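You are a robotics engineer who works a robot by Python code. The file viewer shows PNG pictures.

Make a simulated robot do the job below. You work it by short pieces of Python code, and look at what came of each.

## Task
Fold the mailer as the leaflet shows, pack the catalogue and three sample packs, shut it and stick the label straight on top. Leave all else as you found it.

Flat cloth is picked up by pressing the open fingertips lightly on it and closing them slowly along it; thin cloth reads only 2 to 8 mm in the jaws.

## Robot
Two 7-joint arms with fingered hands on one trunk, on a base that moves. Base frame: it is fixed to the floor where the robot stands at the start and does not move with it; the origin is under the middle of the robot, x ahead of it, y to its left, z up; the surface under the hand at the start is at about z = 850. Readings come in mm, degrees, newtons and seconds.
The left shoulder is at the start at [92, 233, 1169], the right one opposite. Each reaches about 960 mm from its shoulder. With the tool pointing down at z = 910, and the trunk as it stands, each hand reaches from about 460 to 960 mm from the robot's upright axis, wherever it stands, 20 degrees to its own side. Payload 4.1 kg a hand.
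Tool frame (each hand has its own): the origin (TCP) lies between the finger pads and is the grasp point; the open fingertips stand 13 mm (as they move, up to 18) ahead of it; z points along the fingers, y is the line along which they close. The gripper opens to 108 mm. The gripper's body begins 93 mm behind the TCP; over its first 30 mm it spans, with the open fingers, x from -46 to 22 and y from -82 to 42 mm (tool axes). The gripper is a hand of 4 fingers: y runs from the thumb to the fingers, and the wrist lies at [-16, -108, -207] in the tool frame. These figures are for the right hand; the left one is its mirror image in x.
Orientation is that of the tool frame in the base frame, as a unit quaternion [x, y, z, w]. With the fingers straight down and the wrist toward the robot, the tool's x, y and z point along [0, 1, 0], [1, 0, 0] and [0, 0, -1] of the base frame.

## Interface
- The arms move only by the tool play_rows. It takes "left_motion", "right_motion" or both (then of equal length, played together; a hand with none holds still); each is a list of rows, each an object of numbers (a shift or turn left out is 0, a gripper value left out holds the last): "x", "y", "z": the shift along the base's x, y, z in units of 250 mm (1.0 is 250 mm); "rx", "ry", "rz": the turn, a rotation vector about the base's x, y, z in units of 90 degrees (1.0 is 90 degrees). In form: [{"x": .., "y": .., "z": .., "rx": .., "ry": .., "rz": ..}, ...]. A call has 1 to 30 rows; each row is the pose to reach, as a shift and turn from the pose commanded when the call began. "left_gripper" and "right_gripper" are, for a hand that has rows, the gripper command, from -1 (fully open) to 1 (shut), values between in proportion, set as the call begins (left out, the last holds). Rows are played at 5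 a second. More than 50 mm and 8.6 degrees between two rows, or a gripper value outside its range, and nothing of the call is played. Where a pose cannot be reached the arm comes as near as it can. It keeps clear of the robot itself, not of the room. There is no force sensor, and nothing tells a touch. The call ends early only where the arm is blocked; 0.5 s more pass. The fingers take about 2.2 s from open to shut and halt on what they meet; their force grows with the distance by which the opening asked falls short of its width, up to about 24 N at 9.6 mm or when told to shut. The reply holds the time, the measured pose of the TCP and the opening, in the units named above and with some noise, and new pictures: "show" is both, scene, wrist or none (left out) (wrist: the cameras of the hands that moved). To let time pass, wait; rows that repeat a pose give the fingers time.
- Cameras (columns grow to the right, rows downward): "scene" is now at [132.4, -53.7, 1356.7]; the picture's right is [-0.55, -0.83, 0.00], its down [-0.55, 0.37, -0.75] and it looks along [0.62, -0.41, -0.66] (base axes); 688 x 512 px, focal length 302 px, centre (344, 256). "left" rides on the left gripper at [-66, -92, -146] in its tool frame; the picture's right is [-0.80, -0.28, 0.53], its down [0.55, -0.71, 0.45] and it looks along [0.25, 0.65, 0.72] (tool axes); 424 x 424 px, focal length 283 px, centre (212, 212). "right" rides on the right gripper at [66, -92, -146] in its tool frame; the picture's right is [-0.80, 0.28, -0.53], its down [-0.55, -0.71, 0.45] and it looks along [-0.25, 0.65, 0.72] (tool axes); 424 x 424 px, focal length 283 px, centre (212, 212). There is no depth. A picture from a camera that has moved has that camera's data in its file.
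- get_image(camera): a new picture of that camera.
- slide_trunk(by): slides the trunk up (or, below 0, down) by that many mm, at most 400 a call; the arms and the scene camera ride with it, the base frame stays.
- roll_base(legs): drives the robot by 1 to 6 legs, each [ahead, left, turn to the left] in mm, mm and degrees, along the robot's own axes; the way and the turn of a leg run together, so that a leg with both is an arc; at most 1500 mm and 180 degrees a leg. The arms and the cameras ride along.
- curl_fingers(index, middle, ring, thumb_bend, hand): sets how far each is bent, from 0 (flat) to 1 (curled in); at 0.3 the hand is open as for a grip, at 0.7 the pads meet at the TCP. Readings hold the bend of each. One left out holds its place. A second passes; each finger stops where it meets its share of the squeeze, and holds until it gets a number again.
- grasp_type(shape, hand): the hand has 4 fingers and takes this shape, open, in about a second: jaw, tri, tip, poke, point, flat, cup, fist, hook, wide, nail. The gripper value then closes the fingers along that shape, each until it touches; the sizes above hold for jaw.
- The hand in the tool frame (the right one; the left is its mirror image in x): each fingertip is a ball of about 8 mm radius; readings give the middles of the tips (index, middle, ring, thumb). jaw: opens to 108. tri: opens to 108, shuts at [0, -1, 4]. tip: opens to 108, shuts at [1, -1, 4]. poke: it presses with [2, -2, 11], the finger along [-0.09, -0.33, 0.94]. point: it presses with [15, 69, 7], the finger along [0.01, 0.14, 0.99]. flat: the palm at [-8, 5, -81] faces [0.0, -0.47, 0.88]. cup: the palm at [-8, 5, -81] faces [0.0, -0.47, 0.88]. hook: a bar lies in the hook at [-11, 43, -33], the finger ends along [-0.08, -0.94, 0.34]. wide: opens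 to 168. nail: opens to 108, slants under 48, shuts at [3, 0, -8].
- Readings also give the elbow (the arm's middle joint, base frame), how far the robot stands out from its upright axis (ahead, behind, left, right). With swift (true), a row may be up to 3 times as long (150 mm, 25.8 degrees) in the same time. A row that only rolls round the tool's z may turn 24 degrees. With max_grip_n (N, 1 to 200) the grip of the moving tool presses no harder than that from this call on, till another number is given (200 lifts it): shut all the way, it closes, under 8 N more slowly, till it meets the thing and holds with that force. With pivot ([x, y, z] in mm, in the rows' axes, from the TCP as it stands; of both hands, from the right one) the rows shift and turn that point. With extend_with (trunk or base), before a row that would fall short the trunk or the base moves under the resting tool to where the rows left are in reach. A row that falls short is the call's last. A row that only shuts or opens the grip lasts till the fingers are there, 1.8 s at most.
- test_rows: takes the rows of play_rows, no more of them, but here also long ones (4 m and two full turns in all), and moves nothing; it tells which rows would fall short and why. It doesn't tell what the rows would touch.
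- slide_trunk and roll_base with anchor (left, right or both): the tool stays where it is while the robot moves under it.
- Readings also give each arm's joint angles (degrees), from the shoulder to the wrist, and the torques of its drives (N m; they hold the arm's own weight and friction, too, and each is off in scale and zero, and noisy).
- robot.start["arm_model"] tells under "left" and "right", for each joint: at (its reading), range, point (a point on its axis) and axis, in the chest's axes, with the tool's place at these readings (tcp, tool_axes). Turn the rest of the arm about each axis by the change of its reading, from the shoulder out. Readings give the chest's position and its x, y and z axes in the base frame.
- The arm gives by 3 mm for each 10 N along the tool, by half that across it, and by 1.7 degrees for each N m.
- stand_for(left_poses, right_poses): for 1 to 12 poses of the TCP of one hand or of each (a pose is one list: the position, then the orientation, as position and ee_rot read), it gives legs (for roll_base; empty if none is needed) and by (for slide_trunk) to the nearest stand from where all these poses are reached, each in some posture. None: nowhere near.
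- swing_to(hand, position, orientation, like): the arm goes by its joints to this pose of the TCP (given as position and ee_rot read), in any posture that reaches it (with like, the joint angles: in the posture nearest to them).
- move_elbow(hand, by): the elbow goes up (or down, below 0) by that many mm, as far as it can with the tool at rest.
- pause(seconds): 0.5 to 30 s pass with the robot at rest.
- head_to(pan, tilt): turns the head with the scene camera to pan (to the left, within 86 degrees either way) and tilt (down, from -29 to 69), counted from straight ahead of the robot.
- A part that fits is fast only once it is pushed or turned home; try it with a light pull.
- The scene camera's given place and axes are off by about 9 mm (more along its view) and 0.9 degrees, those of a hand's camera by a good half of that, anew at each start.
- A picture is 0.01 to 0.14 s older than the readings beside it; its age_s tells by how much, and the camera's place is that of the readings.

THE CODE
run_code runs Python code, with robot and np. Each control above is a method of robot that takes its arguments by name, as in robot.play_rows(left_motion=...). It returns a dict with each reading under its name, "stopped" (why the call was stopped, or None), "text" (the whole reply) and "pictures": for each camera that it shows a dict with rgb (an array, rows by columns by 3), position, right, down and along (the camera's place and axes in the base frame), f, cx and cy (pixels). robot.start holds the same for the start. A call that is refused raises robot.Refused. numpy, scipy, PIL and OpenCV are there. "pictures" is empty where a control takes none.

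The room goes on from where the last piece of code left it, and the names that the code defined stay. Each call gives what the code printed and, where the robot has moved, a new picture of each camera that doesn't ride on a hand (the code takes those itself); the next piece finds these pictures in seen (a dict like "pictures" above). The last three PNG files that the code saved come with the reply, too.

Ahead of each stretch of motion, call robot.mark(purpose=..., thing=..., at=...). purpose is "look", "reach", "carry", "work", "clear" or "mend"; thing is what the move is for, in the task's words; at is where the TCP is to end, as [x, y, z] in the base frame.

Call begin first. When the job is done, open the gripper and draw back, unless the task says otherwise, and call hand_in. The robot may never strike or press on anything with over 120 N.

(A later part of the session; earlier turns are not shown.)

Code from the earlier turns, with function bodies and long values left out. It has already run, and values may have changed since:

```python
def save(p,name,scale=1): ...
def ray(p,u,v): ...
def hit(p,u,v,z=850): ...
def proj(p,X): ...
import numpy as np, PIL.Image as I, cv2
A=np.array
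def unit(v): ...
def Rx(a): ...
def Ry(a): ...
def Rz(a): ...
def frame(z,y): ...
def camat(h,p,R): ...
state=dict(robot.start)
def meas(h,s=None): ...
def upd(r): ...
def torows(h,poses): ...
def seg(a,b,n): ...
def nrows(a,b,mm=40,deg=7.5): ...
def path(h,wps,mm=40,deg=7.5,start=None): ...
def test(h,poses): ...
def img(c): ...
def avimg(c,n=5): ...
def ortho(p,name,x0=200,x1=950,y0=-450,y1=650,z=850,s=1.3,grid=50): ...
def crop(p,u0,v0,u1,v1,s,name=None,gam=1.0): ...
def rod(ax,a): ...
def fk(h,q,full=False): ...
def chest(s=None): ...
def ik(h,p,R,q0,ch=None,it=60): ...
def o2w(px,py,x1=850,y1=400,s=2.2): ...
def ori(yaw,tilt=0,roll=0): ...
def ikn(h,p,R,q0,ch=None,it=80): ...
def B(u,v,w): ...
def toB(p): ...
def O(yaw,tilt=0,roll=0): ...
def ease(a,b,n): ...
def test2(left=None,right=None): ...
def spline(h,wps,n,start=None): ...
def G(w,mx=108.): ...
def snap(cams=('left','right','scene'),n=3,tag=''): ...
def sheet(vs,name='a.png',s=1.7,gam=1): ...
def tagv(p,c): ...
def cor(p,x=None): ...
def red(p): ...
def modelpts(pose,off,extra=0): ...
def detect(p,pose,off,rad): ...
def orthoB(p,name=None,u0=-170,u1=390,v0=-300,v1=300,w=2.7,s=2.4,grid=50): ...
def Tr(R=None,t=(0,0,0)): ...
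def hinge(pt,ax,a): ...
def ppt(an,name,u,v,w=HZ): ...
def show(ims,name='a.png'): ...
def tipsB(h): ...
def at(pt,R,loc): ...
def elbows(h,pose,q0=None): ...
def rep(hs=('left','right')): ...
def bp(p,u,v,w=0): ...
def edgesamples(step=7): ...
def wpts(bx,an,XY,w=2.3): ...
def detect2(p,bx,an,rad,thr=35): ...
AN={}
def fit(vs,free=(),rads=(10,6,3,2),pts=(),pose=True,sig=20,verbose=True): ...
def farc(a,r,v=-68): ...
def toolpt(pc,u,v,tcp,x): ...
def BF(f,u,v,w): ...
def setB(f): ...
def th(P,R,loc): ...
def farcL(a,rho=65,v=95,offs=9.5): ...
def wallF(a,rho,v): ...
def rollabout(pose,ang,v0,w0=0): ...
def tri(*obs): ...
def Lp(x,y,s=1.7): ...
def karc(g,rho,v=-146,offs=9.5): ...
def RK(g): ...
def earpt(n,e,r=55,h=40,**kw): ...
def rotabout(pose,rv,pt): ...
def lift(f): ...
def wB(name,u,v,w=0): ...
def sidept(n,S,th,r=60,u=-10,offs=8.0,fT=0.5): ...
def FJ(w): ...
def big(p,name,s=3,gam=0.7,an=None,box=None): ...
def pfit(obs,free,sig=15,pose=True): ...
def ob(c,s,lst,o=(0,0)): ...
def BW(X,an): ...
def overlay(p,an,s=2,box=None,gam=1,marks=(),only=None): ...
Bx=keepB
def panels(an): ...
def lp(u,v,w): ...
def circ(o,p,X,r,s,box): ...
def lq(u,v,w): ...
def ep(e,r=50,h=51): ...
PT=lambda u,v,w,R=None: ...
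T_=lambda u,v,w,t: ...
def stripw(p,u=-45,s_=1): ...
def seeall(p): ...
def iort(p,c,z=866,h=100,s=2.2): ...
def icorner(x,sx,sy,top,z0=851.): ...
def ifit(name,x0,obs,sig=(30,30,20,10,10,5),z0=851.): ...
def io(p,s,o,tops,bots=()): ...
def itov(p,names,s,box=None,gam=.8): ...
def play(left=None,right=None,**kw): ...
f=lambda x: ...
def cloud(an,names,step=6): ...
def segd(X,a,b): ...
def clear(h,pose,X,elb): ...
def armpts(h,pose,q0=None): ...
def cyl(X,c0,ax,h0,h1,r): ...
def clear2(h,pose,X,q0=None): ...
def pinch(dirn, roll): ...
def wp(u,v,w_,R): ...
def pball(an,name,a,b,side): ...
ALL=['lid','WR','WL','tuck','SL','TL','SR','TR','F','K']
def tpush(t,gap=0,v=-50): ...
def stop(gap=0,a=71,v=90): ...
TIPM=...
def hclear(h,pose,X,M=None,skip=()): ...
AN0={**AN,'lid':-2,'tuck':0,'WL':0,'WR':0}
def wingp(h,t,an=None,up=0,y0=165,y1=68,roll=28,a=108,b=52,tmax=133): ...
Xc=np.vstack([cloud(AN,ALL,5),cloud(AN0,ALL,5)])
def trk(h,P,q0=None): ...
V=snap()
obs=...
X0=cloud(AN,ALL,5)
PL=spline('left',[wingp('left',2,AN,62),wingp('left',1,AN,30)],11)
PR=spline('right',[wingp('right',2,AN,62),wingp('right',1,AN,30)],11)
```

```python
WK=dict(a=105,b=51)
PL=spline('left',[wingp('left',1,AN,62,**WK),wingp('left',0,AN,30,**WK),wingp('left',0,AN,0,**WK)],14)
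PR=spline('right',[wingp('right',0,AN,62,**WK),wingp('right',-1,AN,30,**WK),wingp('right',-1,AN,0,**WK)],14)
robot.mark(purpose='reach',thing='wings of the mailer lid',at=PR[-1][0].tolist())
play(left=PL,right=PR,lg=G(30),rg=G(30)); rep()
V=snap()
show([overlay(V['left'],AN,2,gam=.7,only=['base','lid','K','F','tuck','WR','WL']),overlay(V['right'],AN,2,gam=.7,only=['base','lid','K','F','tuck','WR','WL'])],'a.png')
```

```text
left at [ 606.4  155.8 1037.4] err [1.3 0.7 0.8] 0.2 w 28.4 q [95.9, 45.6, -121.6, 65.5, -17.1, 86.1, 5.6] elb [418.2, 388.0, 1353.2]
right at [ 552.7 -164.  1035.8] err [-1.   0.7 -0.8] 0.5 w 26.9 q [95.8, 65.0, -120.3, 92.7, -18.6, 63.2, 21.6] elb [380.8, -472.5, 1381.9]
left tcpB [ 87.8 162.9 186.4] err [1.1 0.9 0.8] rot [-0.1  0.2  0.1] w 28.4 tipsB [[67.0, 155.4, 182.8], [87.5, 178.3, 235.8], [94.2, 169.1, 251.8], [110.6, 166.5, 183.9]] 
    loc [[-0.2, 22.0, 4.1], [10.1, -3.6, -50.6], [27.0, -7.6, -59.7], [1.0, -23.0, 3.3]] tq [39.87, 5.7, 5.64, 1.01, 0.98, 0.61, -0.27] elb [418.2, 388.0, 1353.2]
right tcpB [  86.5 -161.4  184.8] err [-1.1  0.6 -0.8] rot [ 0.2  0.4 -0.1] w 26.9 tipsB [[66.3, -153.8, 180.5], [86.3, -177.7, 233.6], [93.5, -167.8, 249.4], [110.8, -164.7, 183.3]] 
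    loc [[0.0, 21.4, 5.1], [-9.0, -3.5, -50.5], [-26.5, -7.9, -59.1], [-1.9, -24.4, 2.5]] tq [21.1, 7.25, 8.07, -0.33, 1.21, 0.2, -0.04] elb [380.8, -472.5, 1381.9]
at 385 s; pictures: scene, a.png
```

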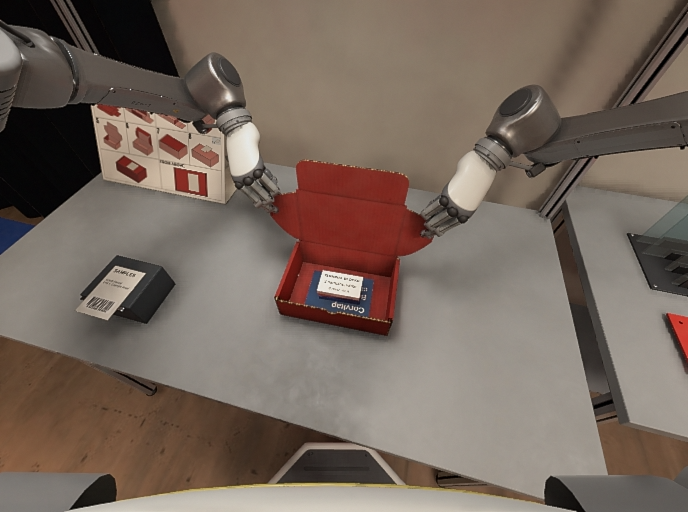

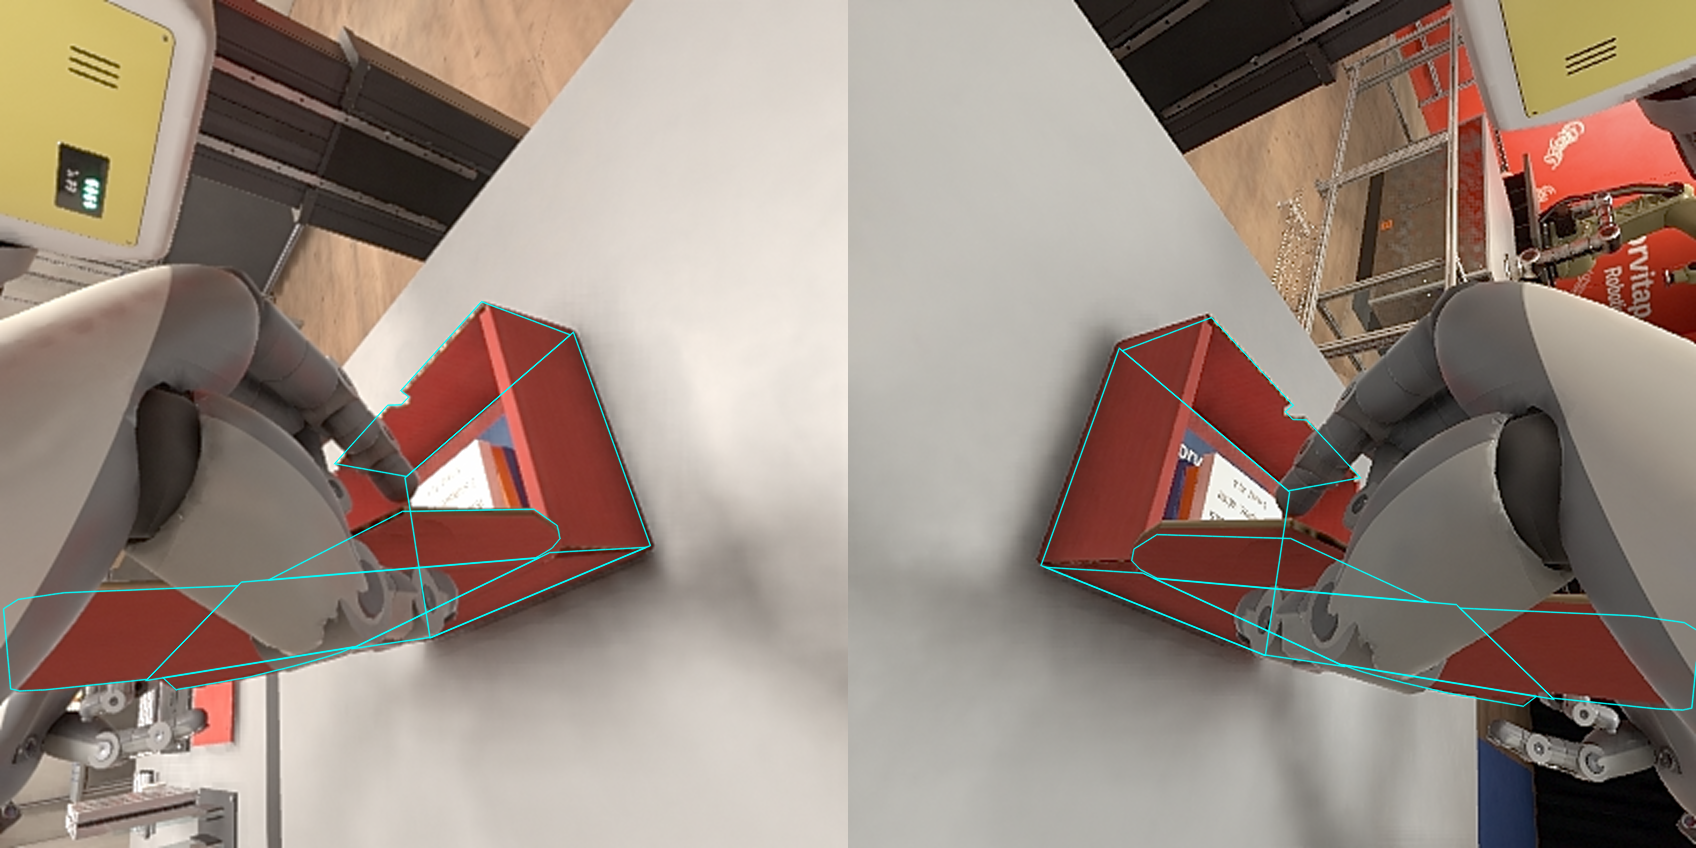

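```python
W=lambda h,t,**k:wingp(h,t,AN,**{**WK,**k})
robot.mark(purpose='work',thing='wings of the mailer lid',at=W('right',133)[0].tolist())
play(left=[W('left',0.5)]*3,right=[W('right',1)]*3,lg=1,rg=1,max_grip_n=15,quiet=True)
print(state['left_gripper_width'],state['right_gripper_width'])
ts=[4,10,17,25,33,42,50]
play(left=[W('left',t) for t in ts],right=[W('right',t) for t in ts],quiet=True); rep()
V=snap(); an={**AN,'WL':50,'WR':50}
show([overlay(V['left'],an,2,gam=.7,only=['base','lid','K','F','tuck','WR','WL']),overlay(V['right'],an,2,gam=.7,only=['base','lid','K','F','tuck','WR','WL'])],'a.png')
big(V['scene'],'b.png',s=4,gam=.7,an=an,box=(240,110,460,350))
```

```text
5.3 0.2
left tcpB [ 47.6 143.9 188.1] err [ 0.6  1.  -0.2] rot [-0.1  0.3  0.1] w 0.3 tipsB [[45.7, 141.8, 182.5], [32.5, 159.9, 247.8], [43.6, 154.0, 263.2], [54.2, 152.2, 185.2]] 
    loc [[-2.8, 2.8, 4.9], [8.6, -2.9, -63.0], [26.8, -5.1, -70.8], [-1.3, -10.6, 2.5]] tq [33.5, 3.12, 8.66, 2.84, 1.21, 0.61, -0.35] elb [359.1, 474.0, 1388.5]
right tcpB [  46.8 -143.7  187.9] err [-0.2 -0.8 -0.4] rot [ 0.1  0.1 -0.3] w 0.2 tipsB [[44.3, -140.5, 183.2], [31.2, -159.2, 248.8], [42.1, -153.0, 263.5], [52.8, -150.5, 184.9]] 
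    loc [[2.2, 4.0, 4.2], [-9.3, -2.5, -64.0], [-27.1, -4.3, -71.2], [1.0, -9.1, 2.9]] tq [17.34, 4.25, 10.24, 1.51, 0.93, -0.18, -0.22] elb [325.4, -515.6, 1401.3]
at 388 s; pictures: scene, a.png, b.png
```

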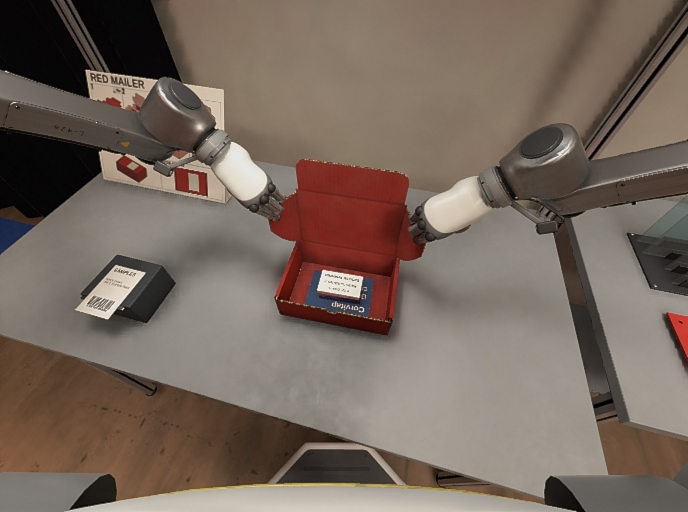

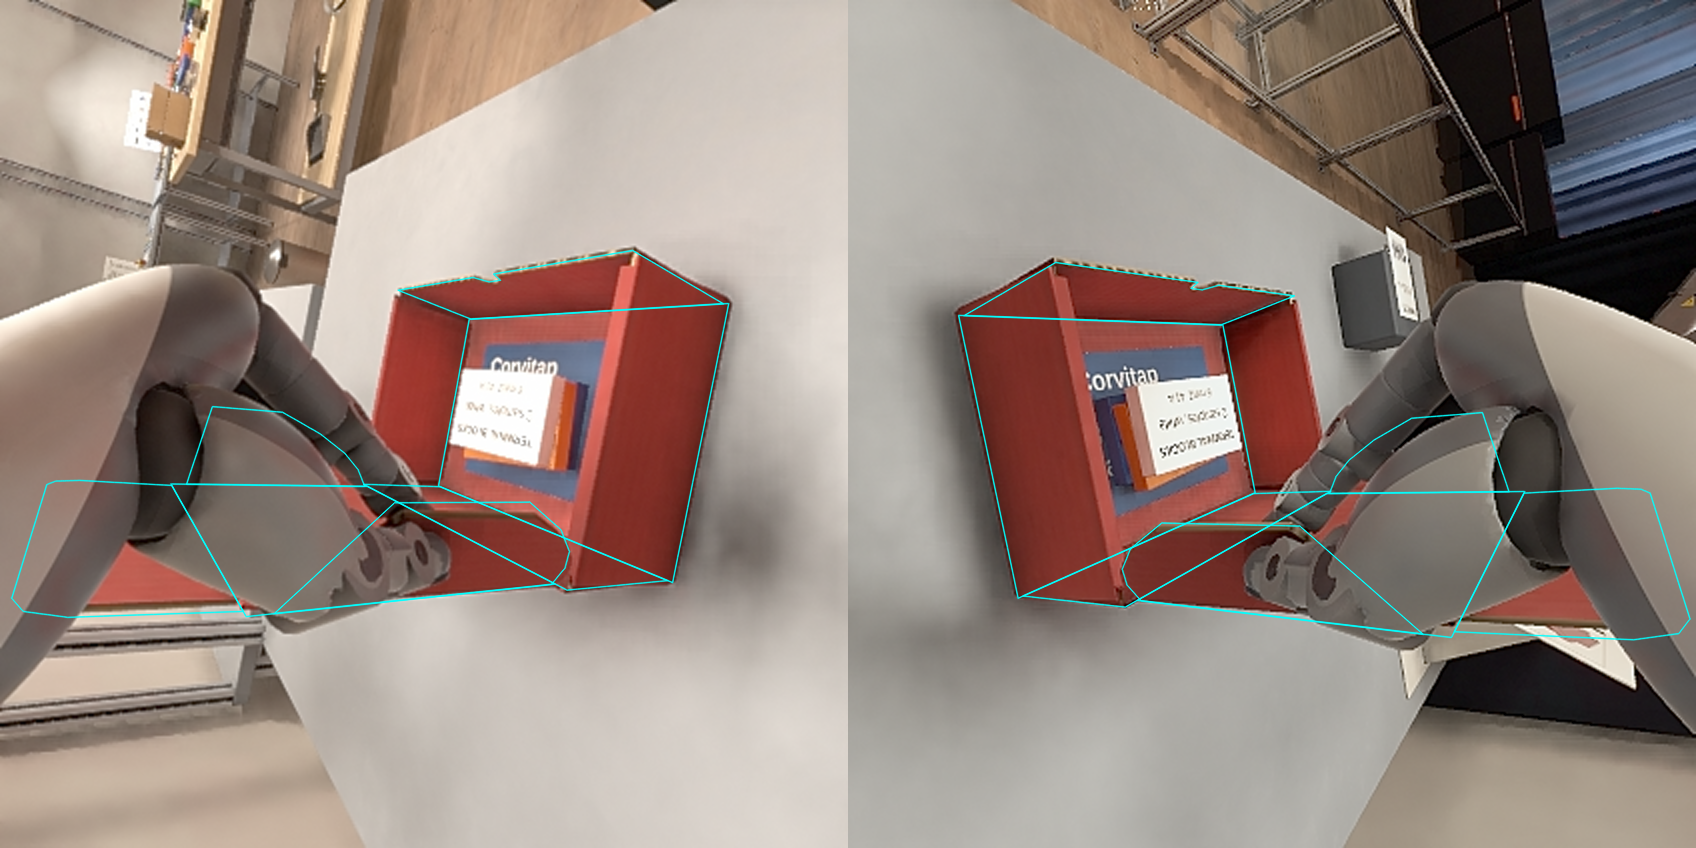

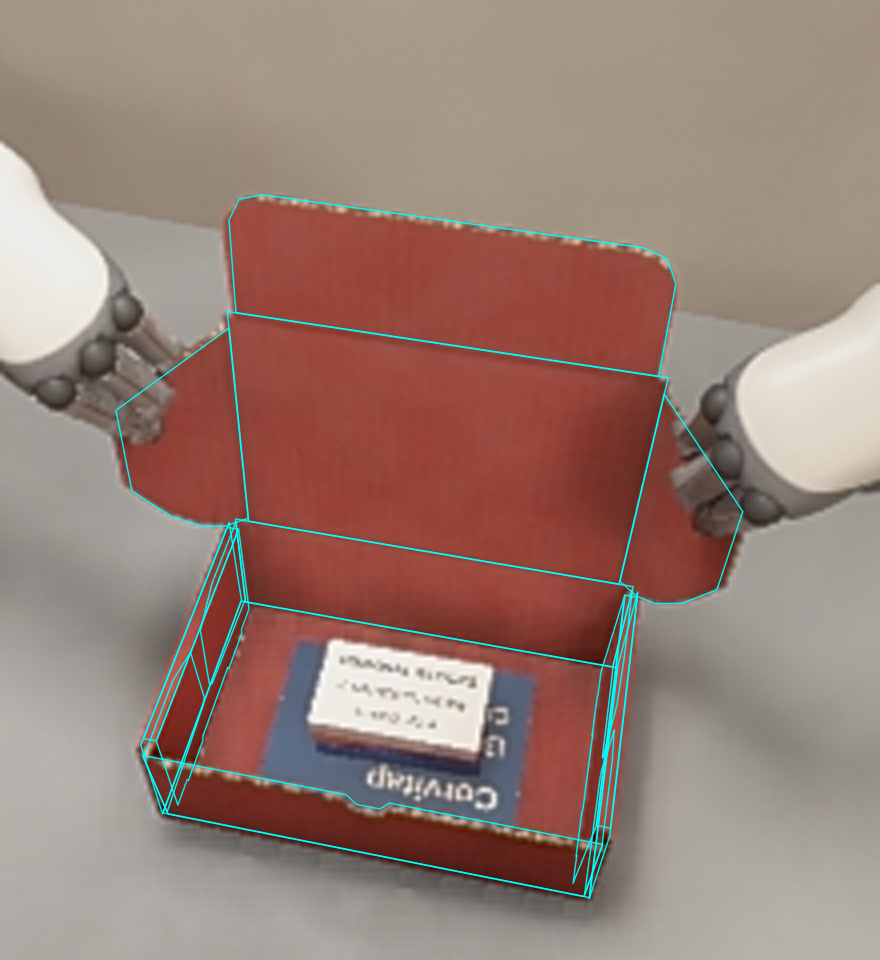

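```python
ts=[58,67,76,85,94,103,111,118,124,128,130]
test2([W('left',t) for t in ts],[W('right',t) for t in ts])
play(left=[W('left',t) for t in ts],right=[W('right',t) for t in ts],quiet=True); rep()
V=snap(); an={**AN,'WL':130,'WR':130}
show([overlay(V['left'],an,2,gam=.7,only=['base','lid','K','F','tuck','WR','WL']),overlay(V['right'],an,2,gam=.7,only=['base','lid','K','F','tuck','WR','WL'])],'a.png')
big(V['scene'],'b.png',s=4,gam=.7,an=an,box=(240,110,460,350))
```

```text
every row is in reach
left fingertips at the last pose, as now bent (base frame): [[553.0, 73.0, 1035.0], [531.0, 75.0, 1099.0], [543.0, 79.0, 1115.0], [551.0, 86.0, 1036.0]]
right fingertips at the last pose, as now bent (base frame): [[530.0, -70.0, 1035.0], [507.0, -64.0, 1100.0], [517.0, -72.0, 1115.0], [524.0, -81.0, 1036.0]]
left tcpB [ 47.2  76.9 189. ] err [0.1 1.2 0.7] rot [-0.4  0.   0.4] w 0.3 tipsB [[48.3, 73.2, 184.4], [26.1, 71.5, 249.2], [36.5, 78.8, 264.1], [44.8, 84.6, 186.0]] 
    loc [[-2.4, 3.8, 4.0], [9.0, -1.9, -63.4], [26.8, -5.1, -70.8], [-1.1, -8.1, 2.8]] tq [29.23, 0.33, 6.88, 4.36, -0.76, 0.41, -0.2] elb [373.5, 425.9, 1435.0]
right tcpB [ 45.6 -77.6 188.2] err [-1.6 -1.9 -0.1] rot [ 0.1 -0.2 -0.1] w 0.2 tipsB [[47.6, -72.8, 183.9], [23.9, -72.6, 249.0], [34.9, -78.5, 263.7], [42.9, -86.3, 185.1]] 
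    loc [[1.8, 5.2, 3.9], [-9.3, -2.5, -64.0], [-27.1, -4.3, -71.2], [1.0, -9.1, 2.9]] tq [18.18, 4.5, 8.31, 1.88, -1.49, -0.32, 0.05] elb [405.1, -384.0, 1454.4]
at 391 s; pictures: scene, a.png, b.png
```

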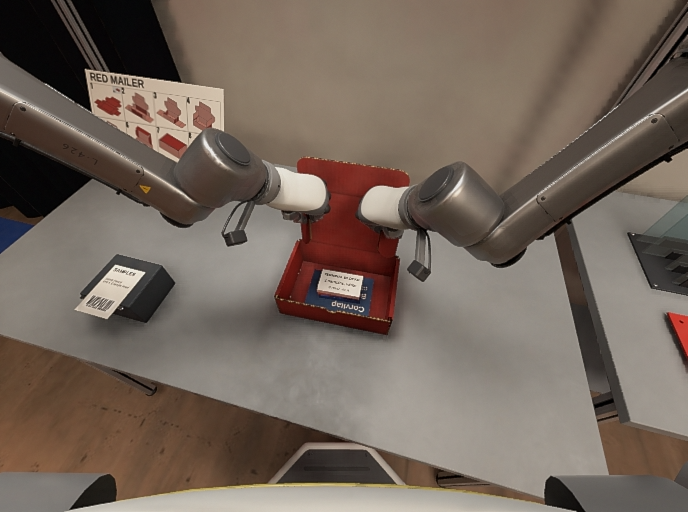

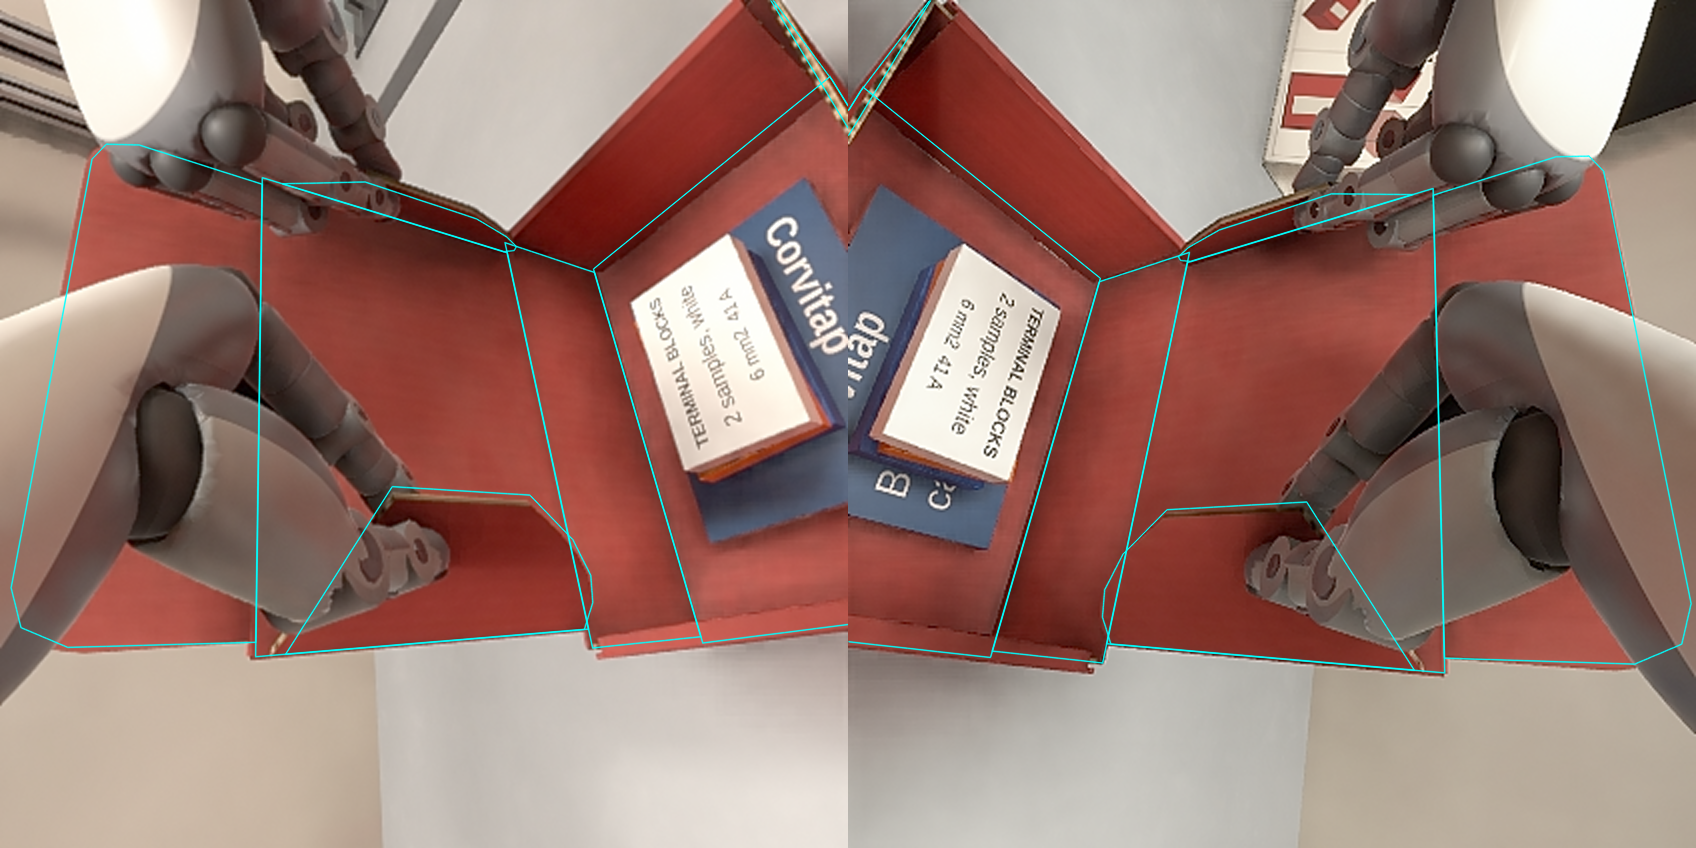

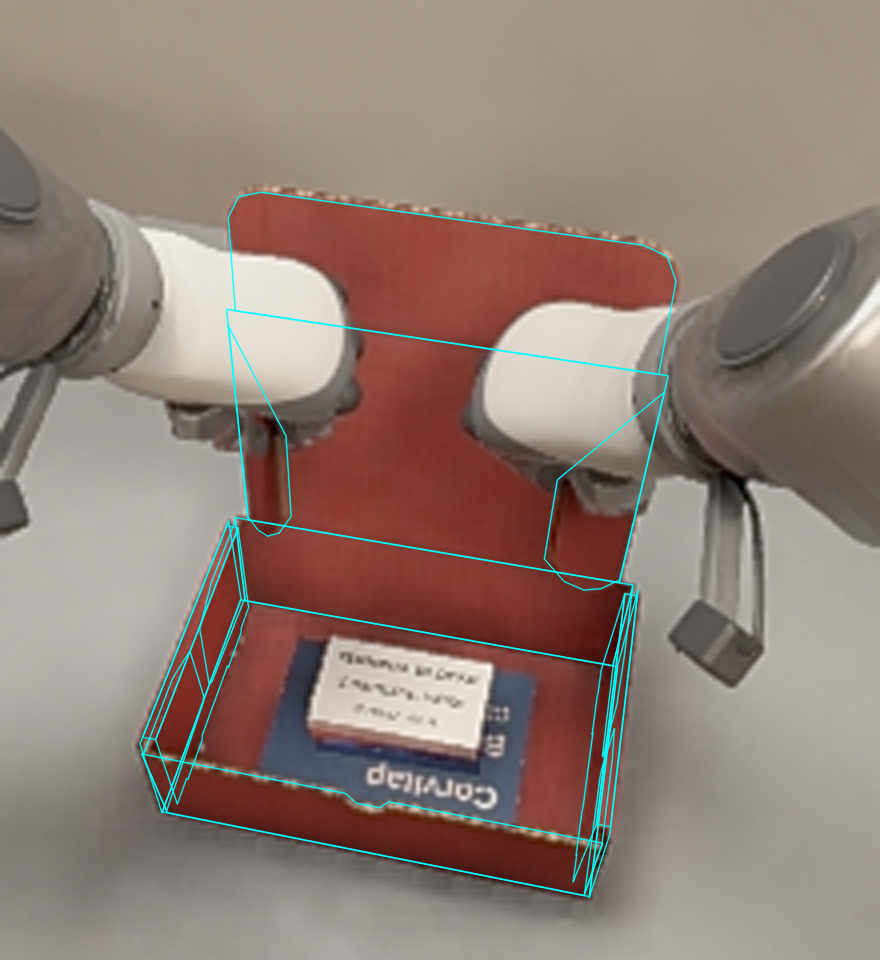

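```python
ANw=dict(AN); Bx0=dict(Bx)
def wfit(obs,free):
    global AN
    keep=dict(AN); AN.update(WL=an['WL'],WR=an['WR']); pfit(obs,free,sig=10,pose=False); out={k:AN[k] for k in free}; AN.update(keep); return out
wfit(ob('left',2,[('WL',(271,177),(396,497)),('WL',(216,177),(533,504)),('lid',(301,109.5),(250,659))])+ob('right',2,[('WR',(271,-177),(455,510)),('WR',(216,-177),(316,516)),('lid',(301,-109.5),(597,675))]),['WL','WR','lid'])
for t in (134,138):
    Xt=cloud({**AN,'WL':t-6,'WR':t-6},ALL,5); print(hclear('left',W('left',t),Xt,TIPM,('idip','tip_')),hclear('right',W('right',t),Xt,TIPM,('idip','tip_')))
test2([W('left',t) for t in (134,138)],[W('right',t) for t in (134,138)])
```

```text
box [493.5, 9.3, -9.3] {'WL': 125.7, 'WR': 126.7, 'lid': -1.4} res [0.6, 1.2, 2.6, 1.2, 0.4, 0.9]
('mpip', 14) ('mpip', 14)
('mpip', 14) ('mpip', 14)
every row is in reach
left fingertips at the last pose, as now bent (base frame): [[558.0, 66.0, 1034.0], [536.0, 66.0, 1099.0], [546.0, 72.0, 1114.0], [555.0, 79.0, 1036.0]]
right fingertips at the last pose, as now bent (base frame): [[537.0, -65.0, 1035.0], [514.0, -58.0, 1100.0], [523.0, -67.0, 1114.0], [529.0, -77.0, 1036.0]]
at 391 s; pictures: scene
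```

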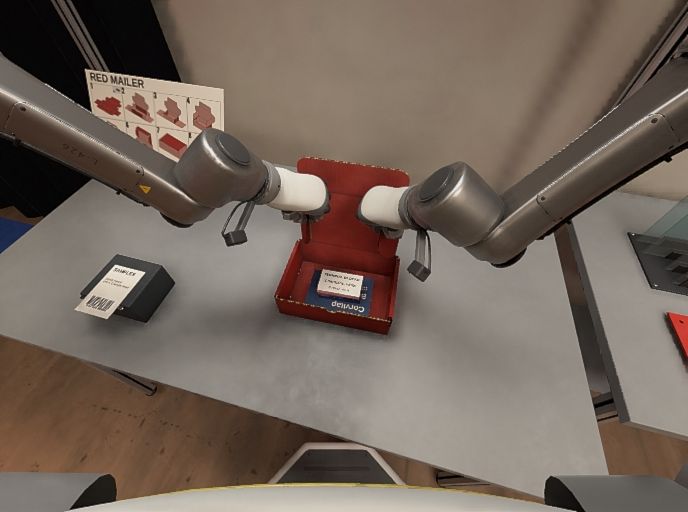

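```python
play(left=[W('left',t) for t in (134,137)],right=[W('right',t) for t in (134,137)],quiet=True)
ts=[131,121,110,99,91]
play(left=[W('left',t) for t in ts],right=[W('right',t) for t in ts],lg=G(28),rg=G(28),quiet=True); rep()
V=snap(); an={**AN,'WL':90,'WR':90}
show([overlay(V['left'],an,2,gam=.7,only=['base','lid','K','F','tuck','WR','WL']),overlay(V['right'],an,2,gam=.7,only=['base','lid','K','F','tuck','WR','WL'])],'a.png')
big(V['scene'],'b.png',s=4,gam=.7,an=an,box=(240,110,460,350))
```

```text
left tcpB [ 37.3 108.5 188.4] err [ 2.3  0.1 -0.7] rot [-0.1 -0.1  0.3] w 28.2 tipsB [[36.2, 87.1, 183.6], [21.9, 114.6, 237.5], [34.6, 116.6, 254.0], [42.4, 131.2, 185.8]] 
    loc [[-0.5, 21.3, 5.2], [8.9, -3.7, -50.9], [27.5, -7.5, -59.7], [0.3, -23.2, 3.1]] tq [30.4, 2.39, 6.97, 2.81, 0.23, 0.01, -0.27] elb [341.9, 478.9, 1411.6]
right tcpB [  34.4 -109.5  189.8] err [-0.6 -1.2  0.7] rot [ 0.4 -0.1  0.2] w 28.0 tipsB [[32.0, -87.4, 187.0], [18.6, -116.7, 239.1], [31.2, -117.4, 255.2], [40.3, -131.5, 187.3]] 
    loc [[0.5, 22.2, 3.1], [-8.5, -4.3, -51.4], [-27.0, -6.9, -59.8], [-1.1, -22.6, 3.3]] tq [16.29, 3.13, 6.44, 1.87, -0.14, -0.33, 0.0] elb [356.6, -471.8, 1435.4]
at 394 s; pictures: scene, a.png, b.png
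```

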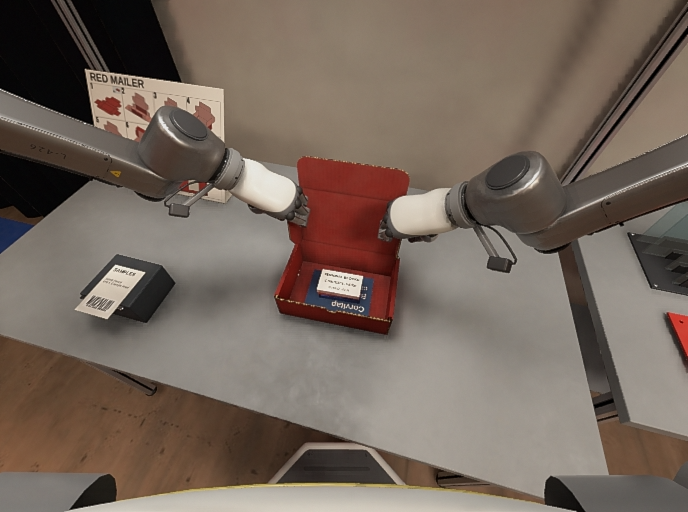

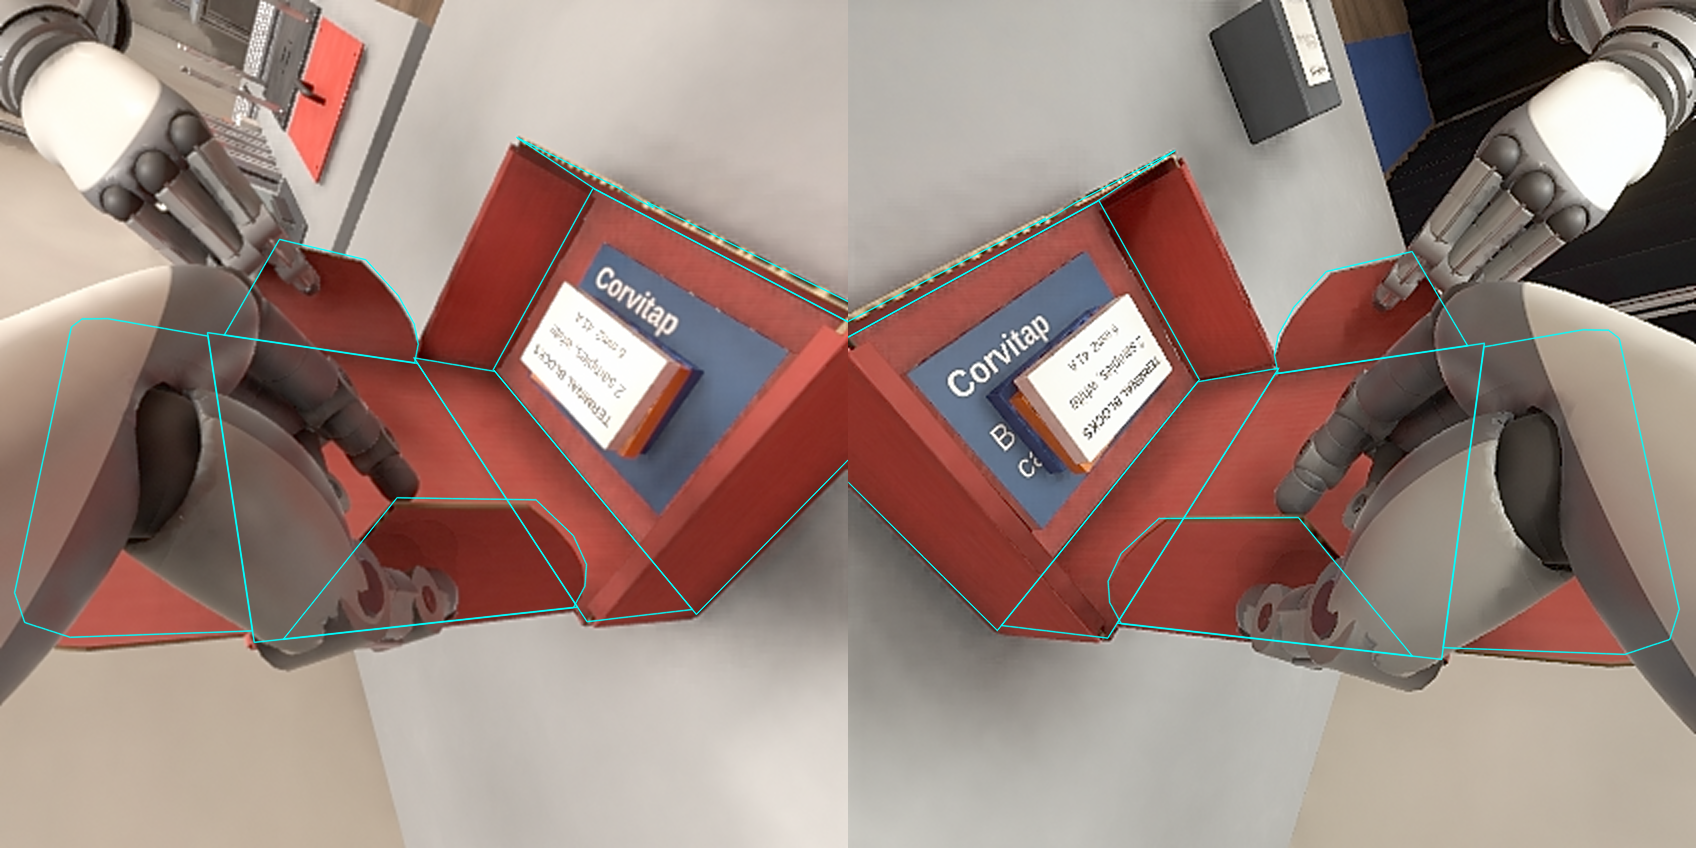

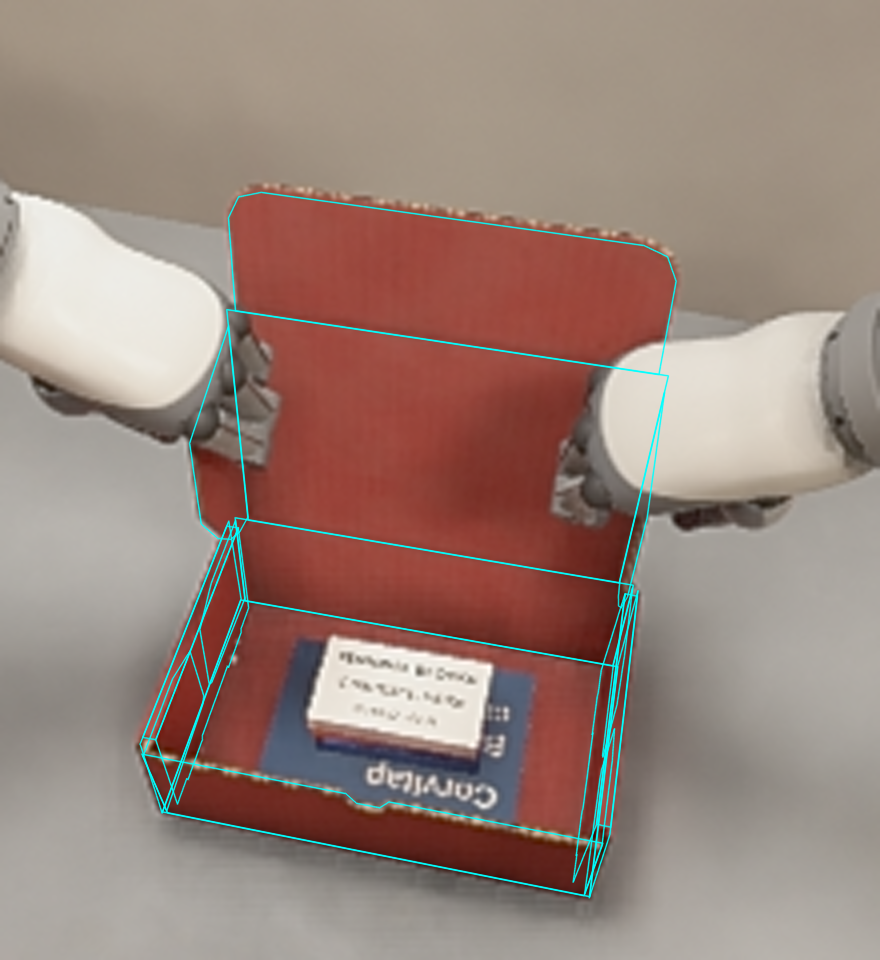

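```python
AN.update(WL=90,WR=90)
obs=ob('left',2,[('WL',(271,177),(396,501)),('WL',(216,177),(534,505)),('lid',(301,109.5),(250,646)),('WR',(271,-177),(279,240)),('WR',(216,-177),(363,261)),('base',(77,120.5),(695,613)),('F',(-152.8,-117.5),(519,139)),('K',(152.5,117.5),(586,624))])
obs+=ob('right',2,[('WR',(271,-177),(453,517)),('WR',(216,-177),(313,518)),('lid',(301,-109.5),(600,662)),('WL',(271,177),(564,253)),('WL',(216,177),(483,272)),('base',(77,-120.5),(150,631)),('F',(-152.8,117.5),(327,152))])
obs+=ob('scene',4,[('tuck',(369,92),(245,188)),('tuck',(369,-92),(664,246))],(240,110))
pfit(obs,['F','K','lid','WR','WL','tuck'],sig=4)
show([overlay(V['left'],AN,8,(240,240,350,330),gam=.6,only=['WL','TL','lid']),overlay(V['right'],AN,8,(70,250,180,340),gam=.6,only=['WR','TR','lid'])],'a.png')
show([overlay(V['left'],None,8,(240,240,350,330),gam=.6),overlay(V['right'],None,8,(70,250,180,340),gam=.6)],'b.png')
```

```text
box [493.5, 9.5, -9.5] {'F': 85.7, 'K': 86.5, 'lid': -0.7, 'WR': 90.5, 'WL': 89.6, 'tuck': 1.4} res [1.0, 0.7, 1.6, 0.6, 1.2, 1.3, 1.1, 0.5, 0.4, 0.2, 2.9, 0.8, 1.7, 0.1, 0.4, 1.7, 1.6]
at 394 s; pictures: a.png, b.png
```

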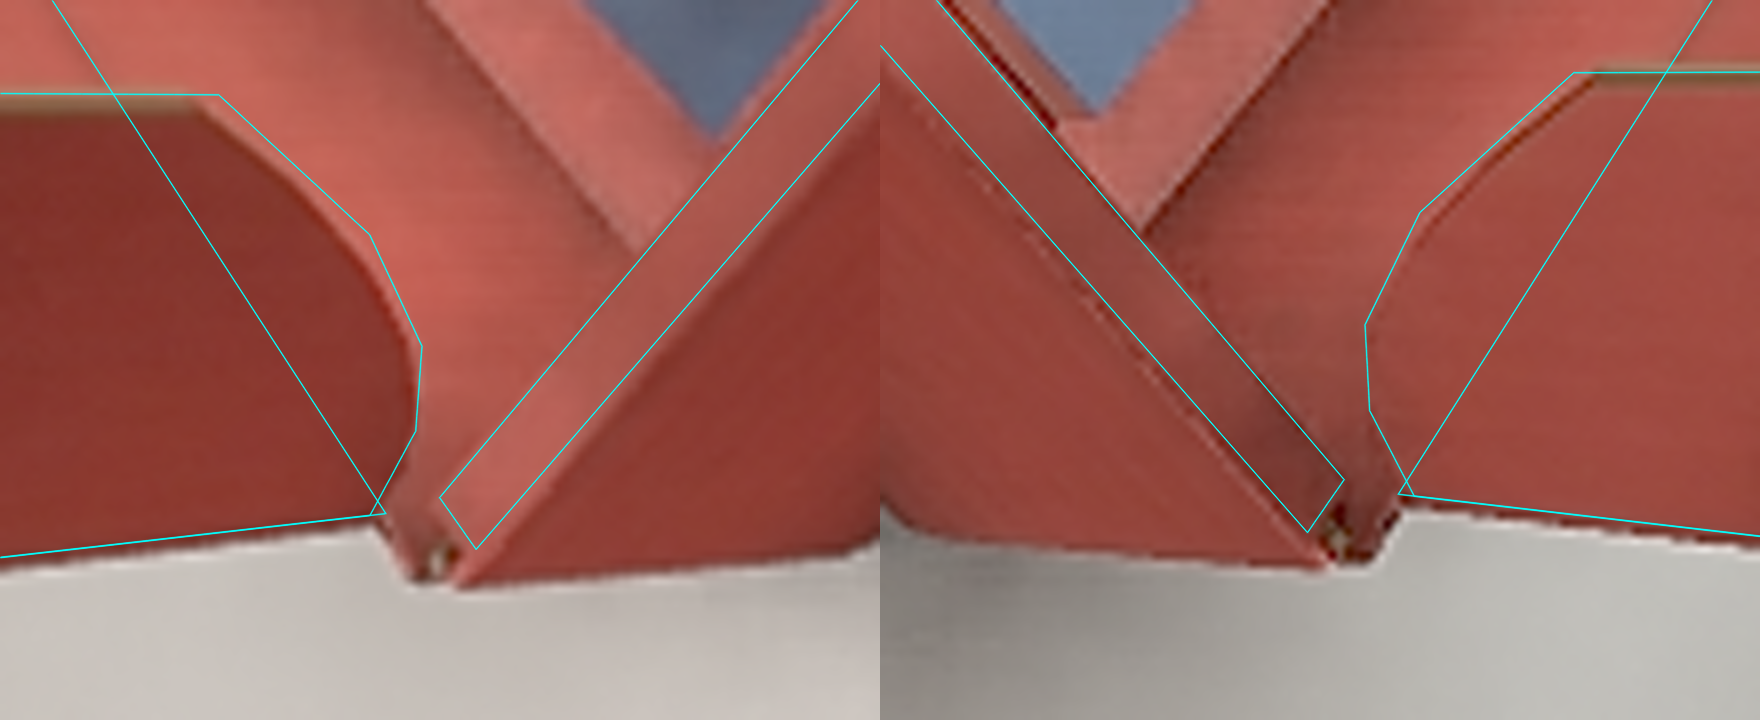

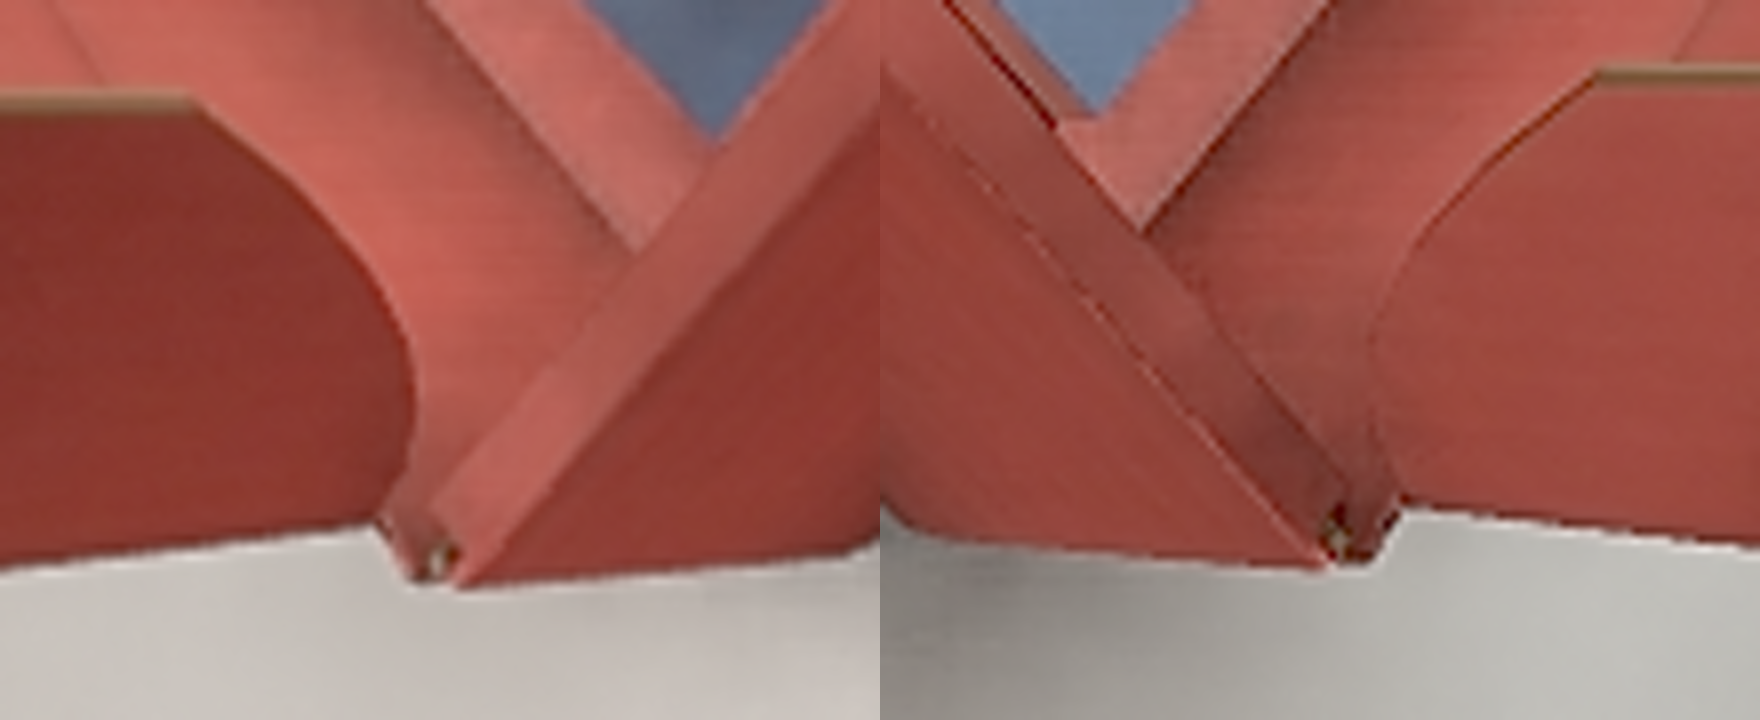

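```python
def tuckp(t,lid=None,up=0,r_=57,v=-40,roll=30,tl=None):
    an={**AN,'tuck':t}
    if lid is not None: an['lid']=lid
    R=O(0,(14+56*t/104) if tl is None else tl,roll)
    return th(BW(ppt(an,'tuck',301+r_,v)[None],an)[0]-R.apply([0,0,1])*up,R,[1,-1.5,3.5])
X0=cloud(AN,ALL,5)
L0=AN['lid']
PR=spline('right',[W('right',91,up=38),(B(35,-112,285),O(62,4,-8)),tuckp(1.4,up=52),tuckp(1.4,up=25),tuckp(1.4)],22)
PL=spline('left',[W('left',91,up=38),(B(22,140,255),O(-92,15,14))],8)
fold=[(3,L0+3),(7,L0+6),(14,L0+7),(24,L0+6),(36,L0+4),(48,L0+2),(60,L0),(72,L0-1),(84,L0-2),(94,L0-2),(102,L0-2)]
PF=[tuckp(t,l) for t,l in fold]
print(test('right',PR+PF[::2])[:300])
print(trk('right',PR+PF)[::3])
print([hclear('right',p,X0,TIPM,('idip','tip_'))[1] for p in PR],[round(min(np.linalg.norm(X0-(p+R.apply([0,y,4])),axis=1).min() for y in (22,-23))) for p,R in PR])
for (t,l),p in zip(fold,PF):
    Xt=cloud({**AN,'tuck':t,'lid':l},ALL,5); print(t,toB(p[0]).round(),hclear('right',p,Xt,TIPM,('idip','tip_')),end='; ')
```

```text
right hand would fall short: row 25, 26 (row 25: joint 4, 7 at its end (1 is at the shoulder); short by 14.0 mm and 13.0 degrees; another posture of the arm reaches the last pose; with extend_with the robot looks for a place from which the rows are in reach)
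right fingertips at the last pose, as now
[[-137, 136, -8, -17, 66, 0], [-143, 141, 0, -18, 73, 0], [-144, 141, 13, -20, 83, 1], [-142, 140, 24, -23, 92, 0], [-139, 141, 24, -28, 110, 0], [-144, 141, 15, -34, 139, 1], [-143, 141, 8, -48, 164, 0], [-137, 137, 6, -55, 169, 0], [-137, 141, -2, -66, 169, 16], [-53, 141, -27, -82, 79, 0], [-57, 130, -57, -60, 91, 0]]
[33, 52, 66, 69, 69, 67, 62, 57, 54, 53, 60, 72, 85, 94, 99, 98, 91, 79, 62, 42, 21, 3] [21, 29, 42, 53, 62, 67, 68, 58, 48, 40, 37, 42, 52, 61, 68, 70, 66, 58, 44, 29, 20, 20]
3 [ 83. -43. 286.] ('rpip', 3); 7 [ 68. -43. 285.] ('rpip', 2); 14 [ 58. -43. 284.] ('rpip', 2); 24 [ 52. -43. 280.] ('rpip', 2); 36 [ 48. -43. 275.] ('rpip', 2); 48 [ 45. -43. 269.] ('rpip', 2); 60 [ 44. -43. 261.] ('rpip', 2); 72 [ 41. -43. 251.] ('rpip', 2); 84 [ 40. -43. 240.] ('rpip', 3); 94 [ 38. -43. 230.] ('rpip', 3); 102 [ 38. -43. 222.] ('rpip', 4);
at 394 s; pictures: scene
```

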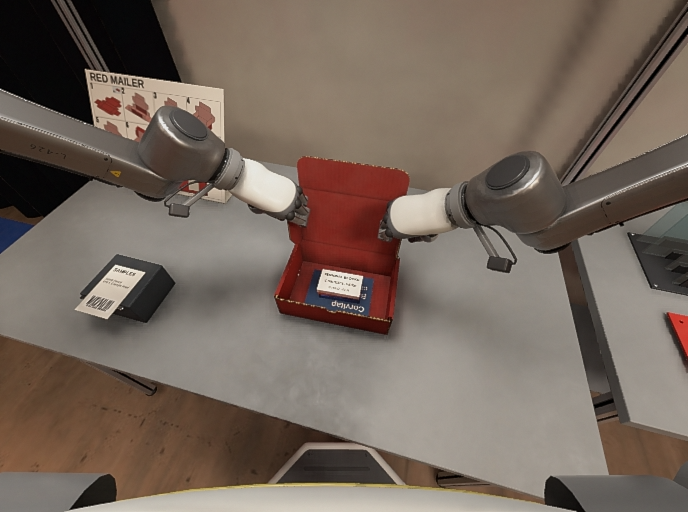

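```python
def tuckp(h,t,lid=None,up=0,r_=57,v=35,roll=18,t0=12,t1=66):
    s=1 if h=='left' else -1; an={**AN,'tuck':t}
    if lid is not None: an['lid']=lid
    R=O(0,t0+(t1-t0)*t/104,-s*roll)
    return th(BW(ppt(an,'tuck',301+r_,s*v)[None],an)[0]-R.apply([0,0,1])*up,R,[-s,-1.5,3.5])
for h in ('right','left'):
  s=1 if h=='left' else -1
  for sh in ((0,0,0),(0,0,-100),(130,0,0),(130,0,-80)):
    for roll in (0,18):
        P=spline(h,[W(h,91,up=38),(B(35,s*112,285),O(-s*62,4,s*8)),tuckp(h,1.4,up=52,roll=roll),tuckp(h,1.4,roll=roll)],12)+[tuckp(h,t,l,roll=roll) for t,l in fold[1::1]]
        P=[(p+A(sh)*min(1,(i+1)/3),R) for i,(p,R) in enumerate(P)]
        print(h,sh,roll,test(h,P).split('\n')[0][:130])
```

```text
right (0, 0, 0) 0 right hand would fall short: row 19, 20, 21, 22 (row 19: joint 4, 6, 7 at its end (1 is at the shoulder); short by 6.0 mm and 3.0 
right (0, 0, 0) 18 right hand would fall short: row 15, 16, 17, 18, 19, 20, 21, 22 (row 15: joint 4, 7 at its end (1 is at the shoulder); short by 6.
right (0, 0, -100) 0 right hand would fall short: row 19, 20, 21, 22 (row 19: joint 6, 7 at its end (1 is at the shoulder); short by 13.0 mm and 8.0 de
right (0, 0, -100) 18 every row is in reach
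right (130, 0, 0) 0 every row is in reach
right (130, 0, 0) 18 every row is in reach
right (130, 0, -80) 0 every row is in reach
right (130, 0, -80) 18 every row is in reach
left (0, 0, 0) 0 every row is in reach
left (0, 0, 0) 18 every row is in reach
left (0, 0, -100) 0 every row is in reach
left (0, 0, -100) 18 every row is in reach
left (130, 0, 0) 0 every row is in reach
left (130, 0, 0) 18 every row is in reach
left (130, 0, -80) 0 every row is in reach
left (130, 0, -80) 18 every row is in reach
at 394 s; pictures: scene
```

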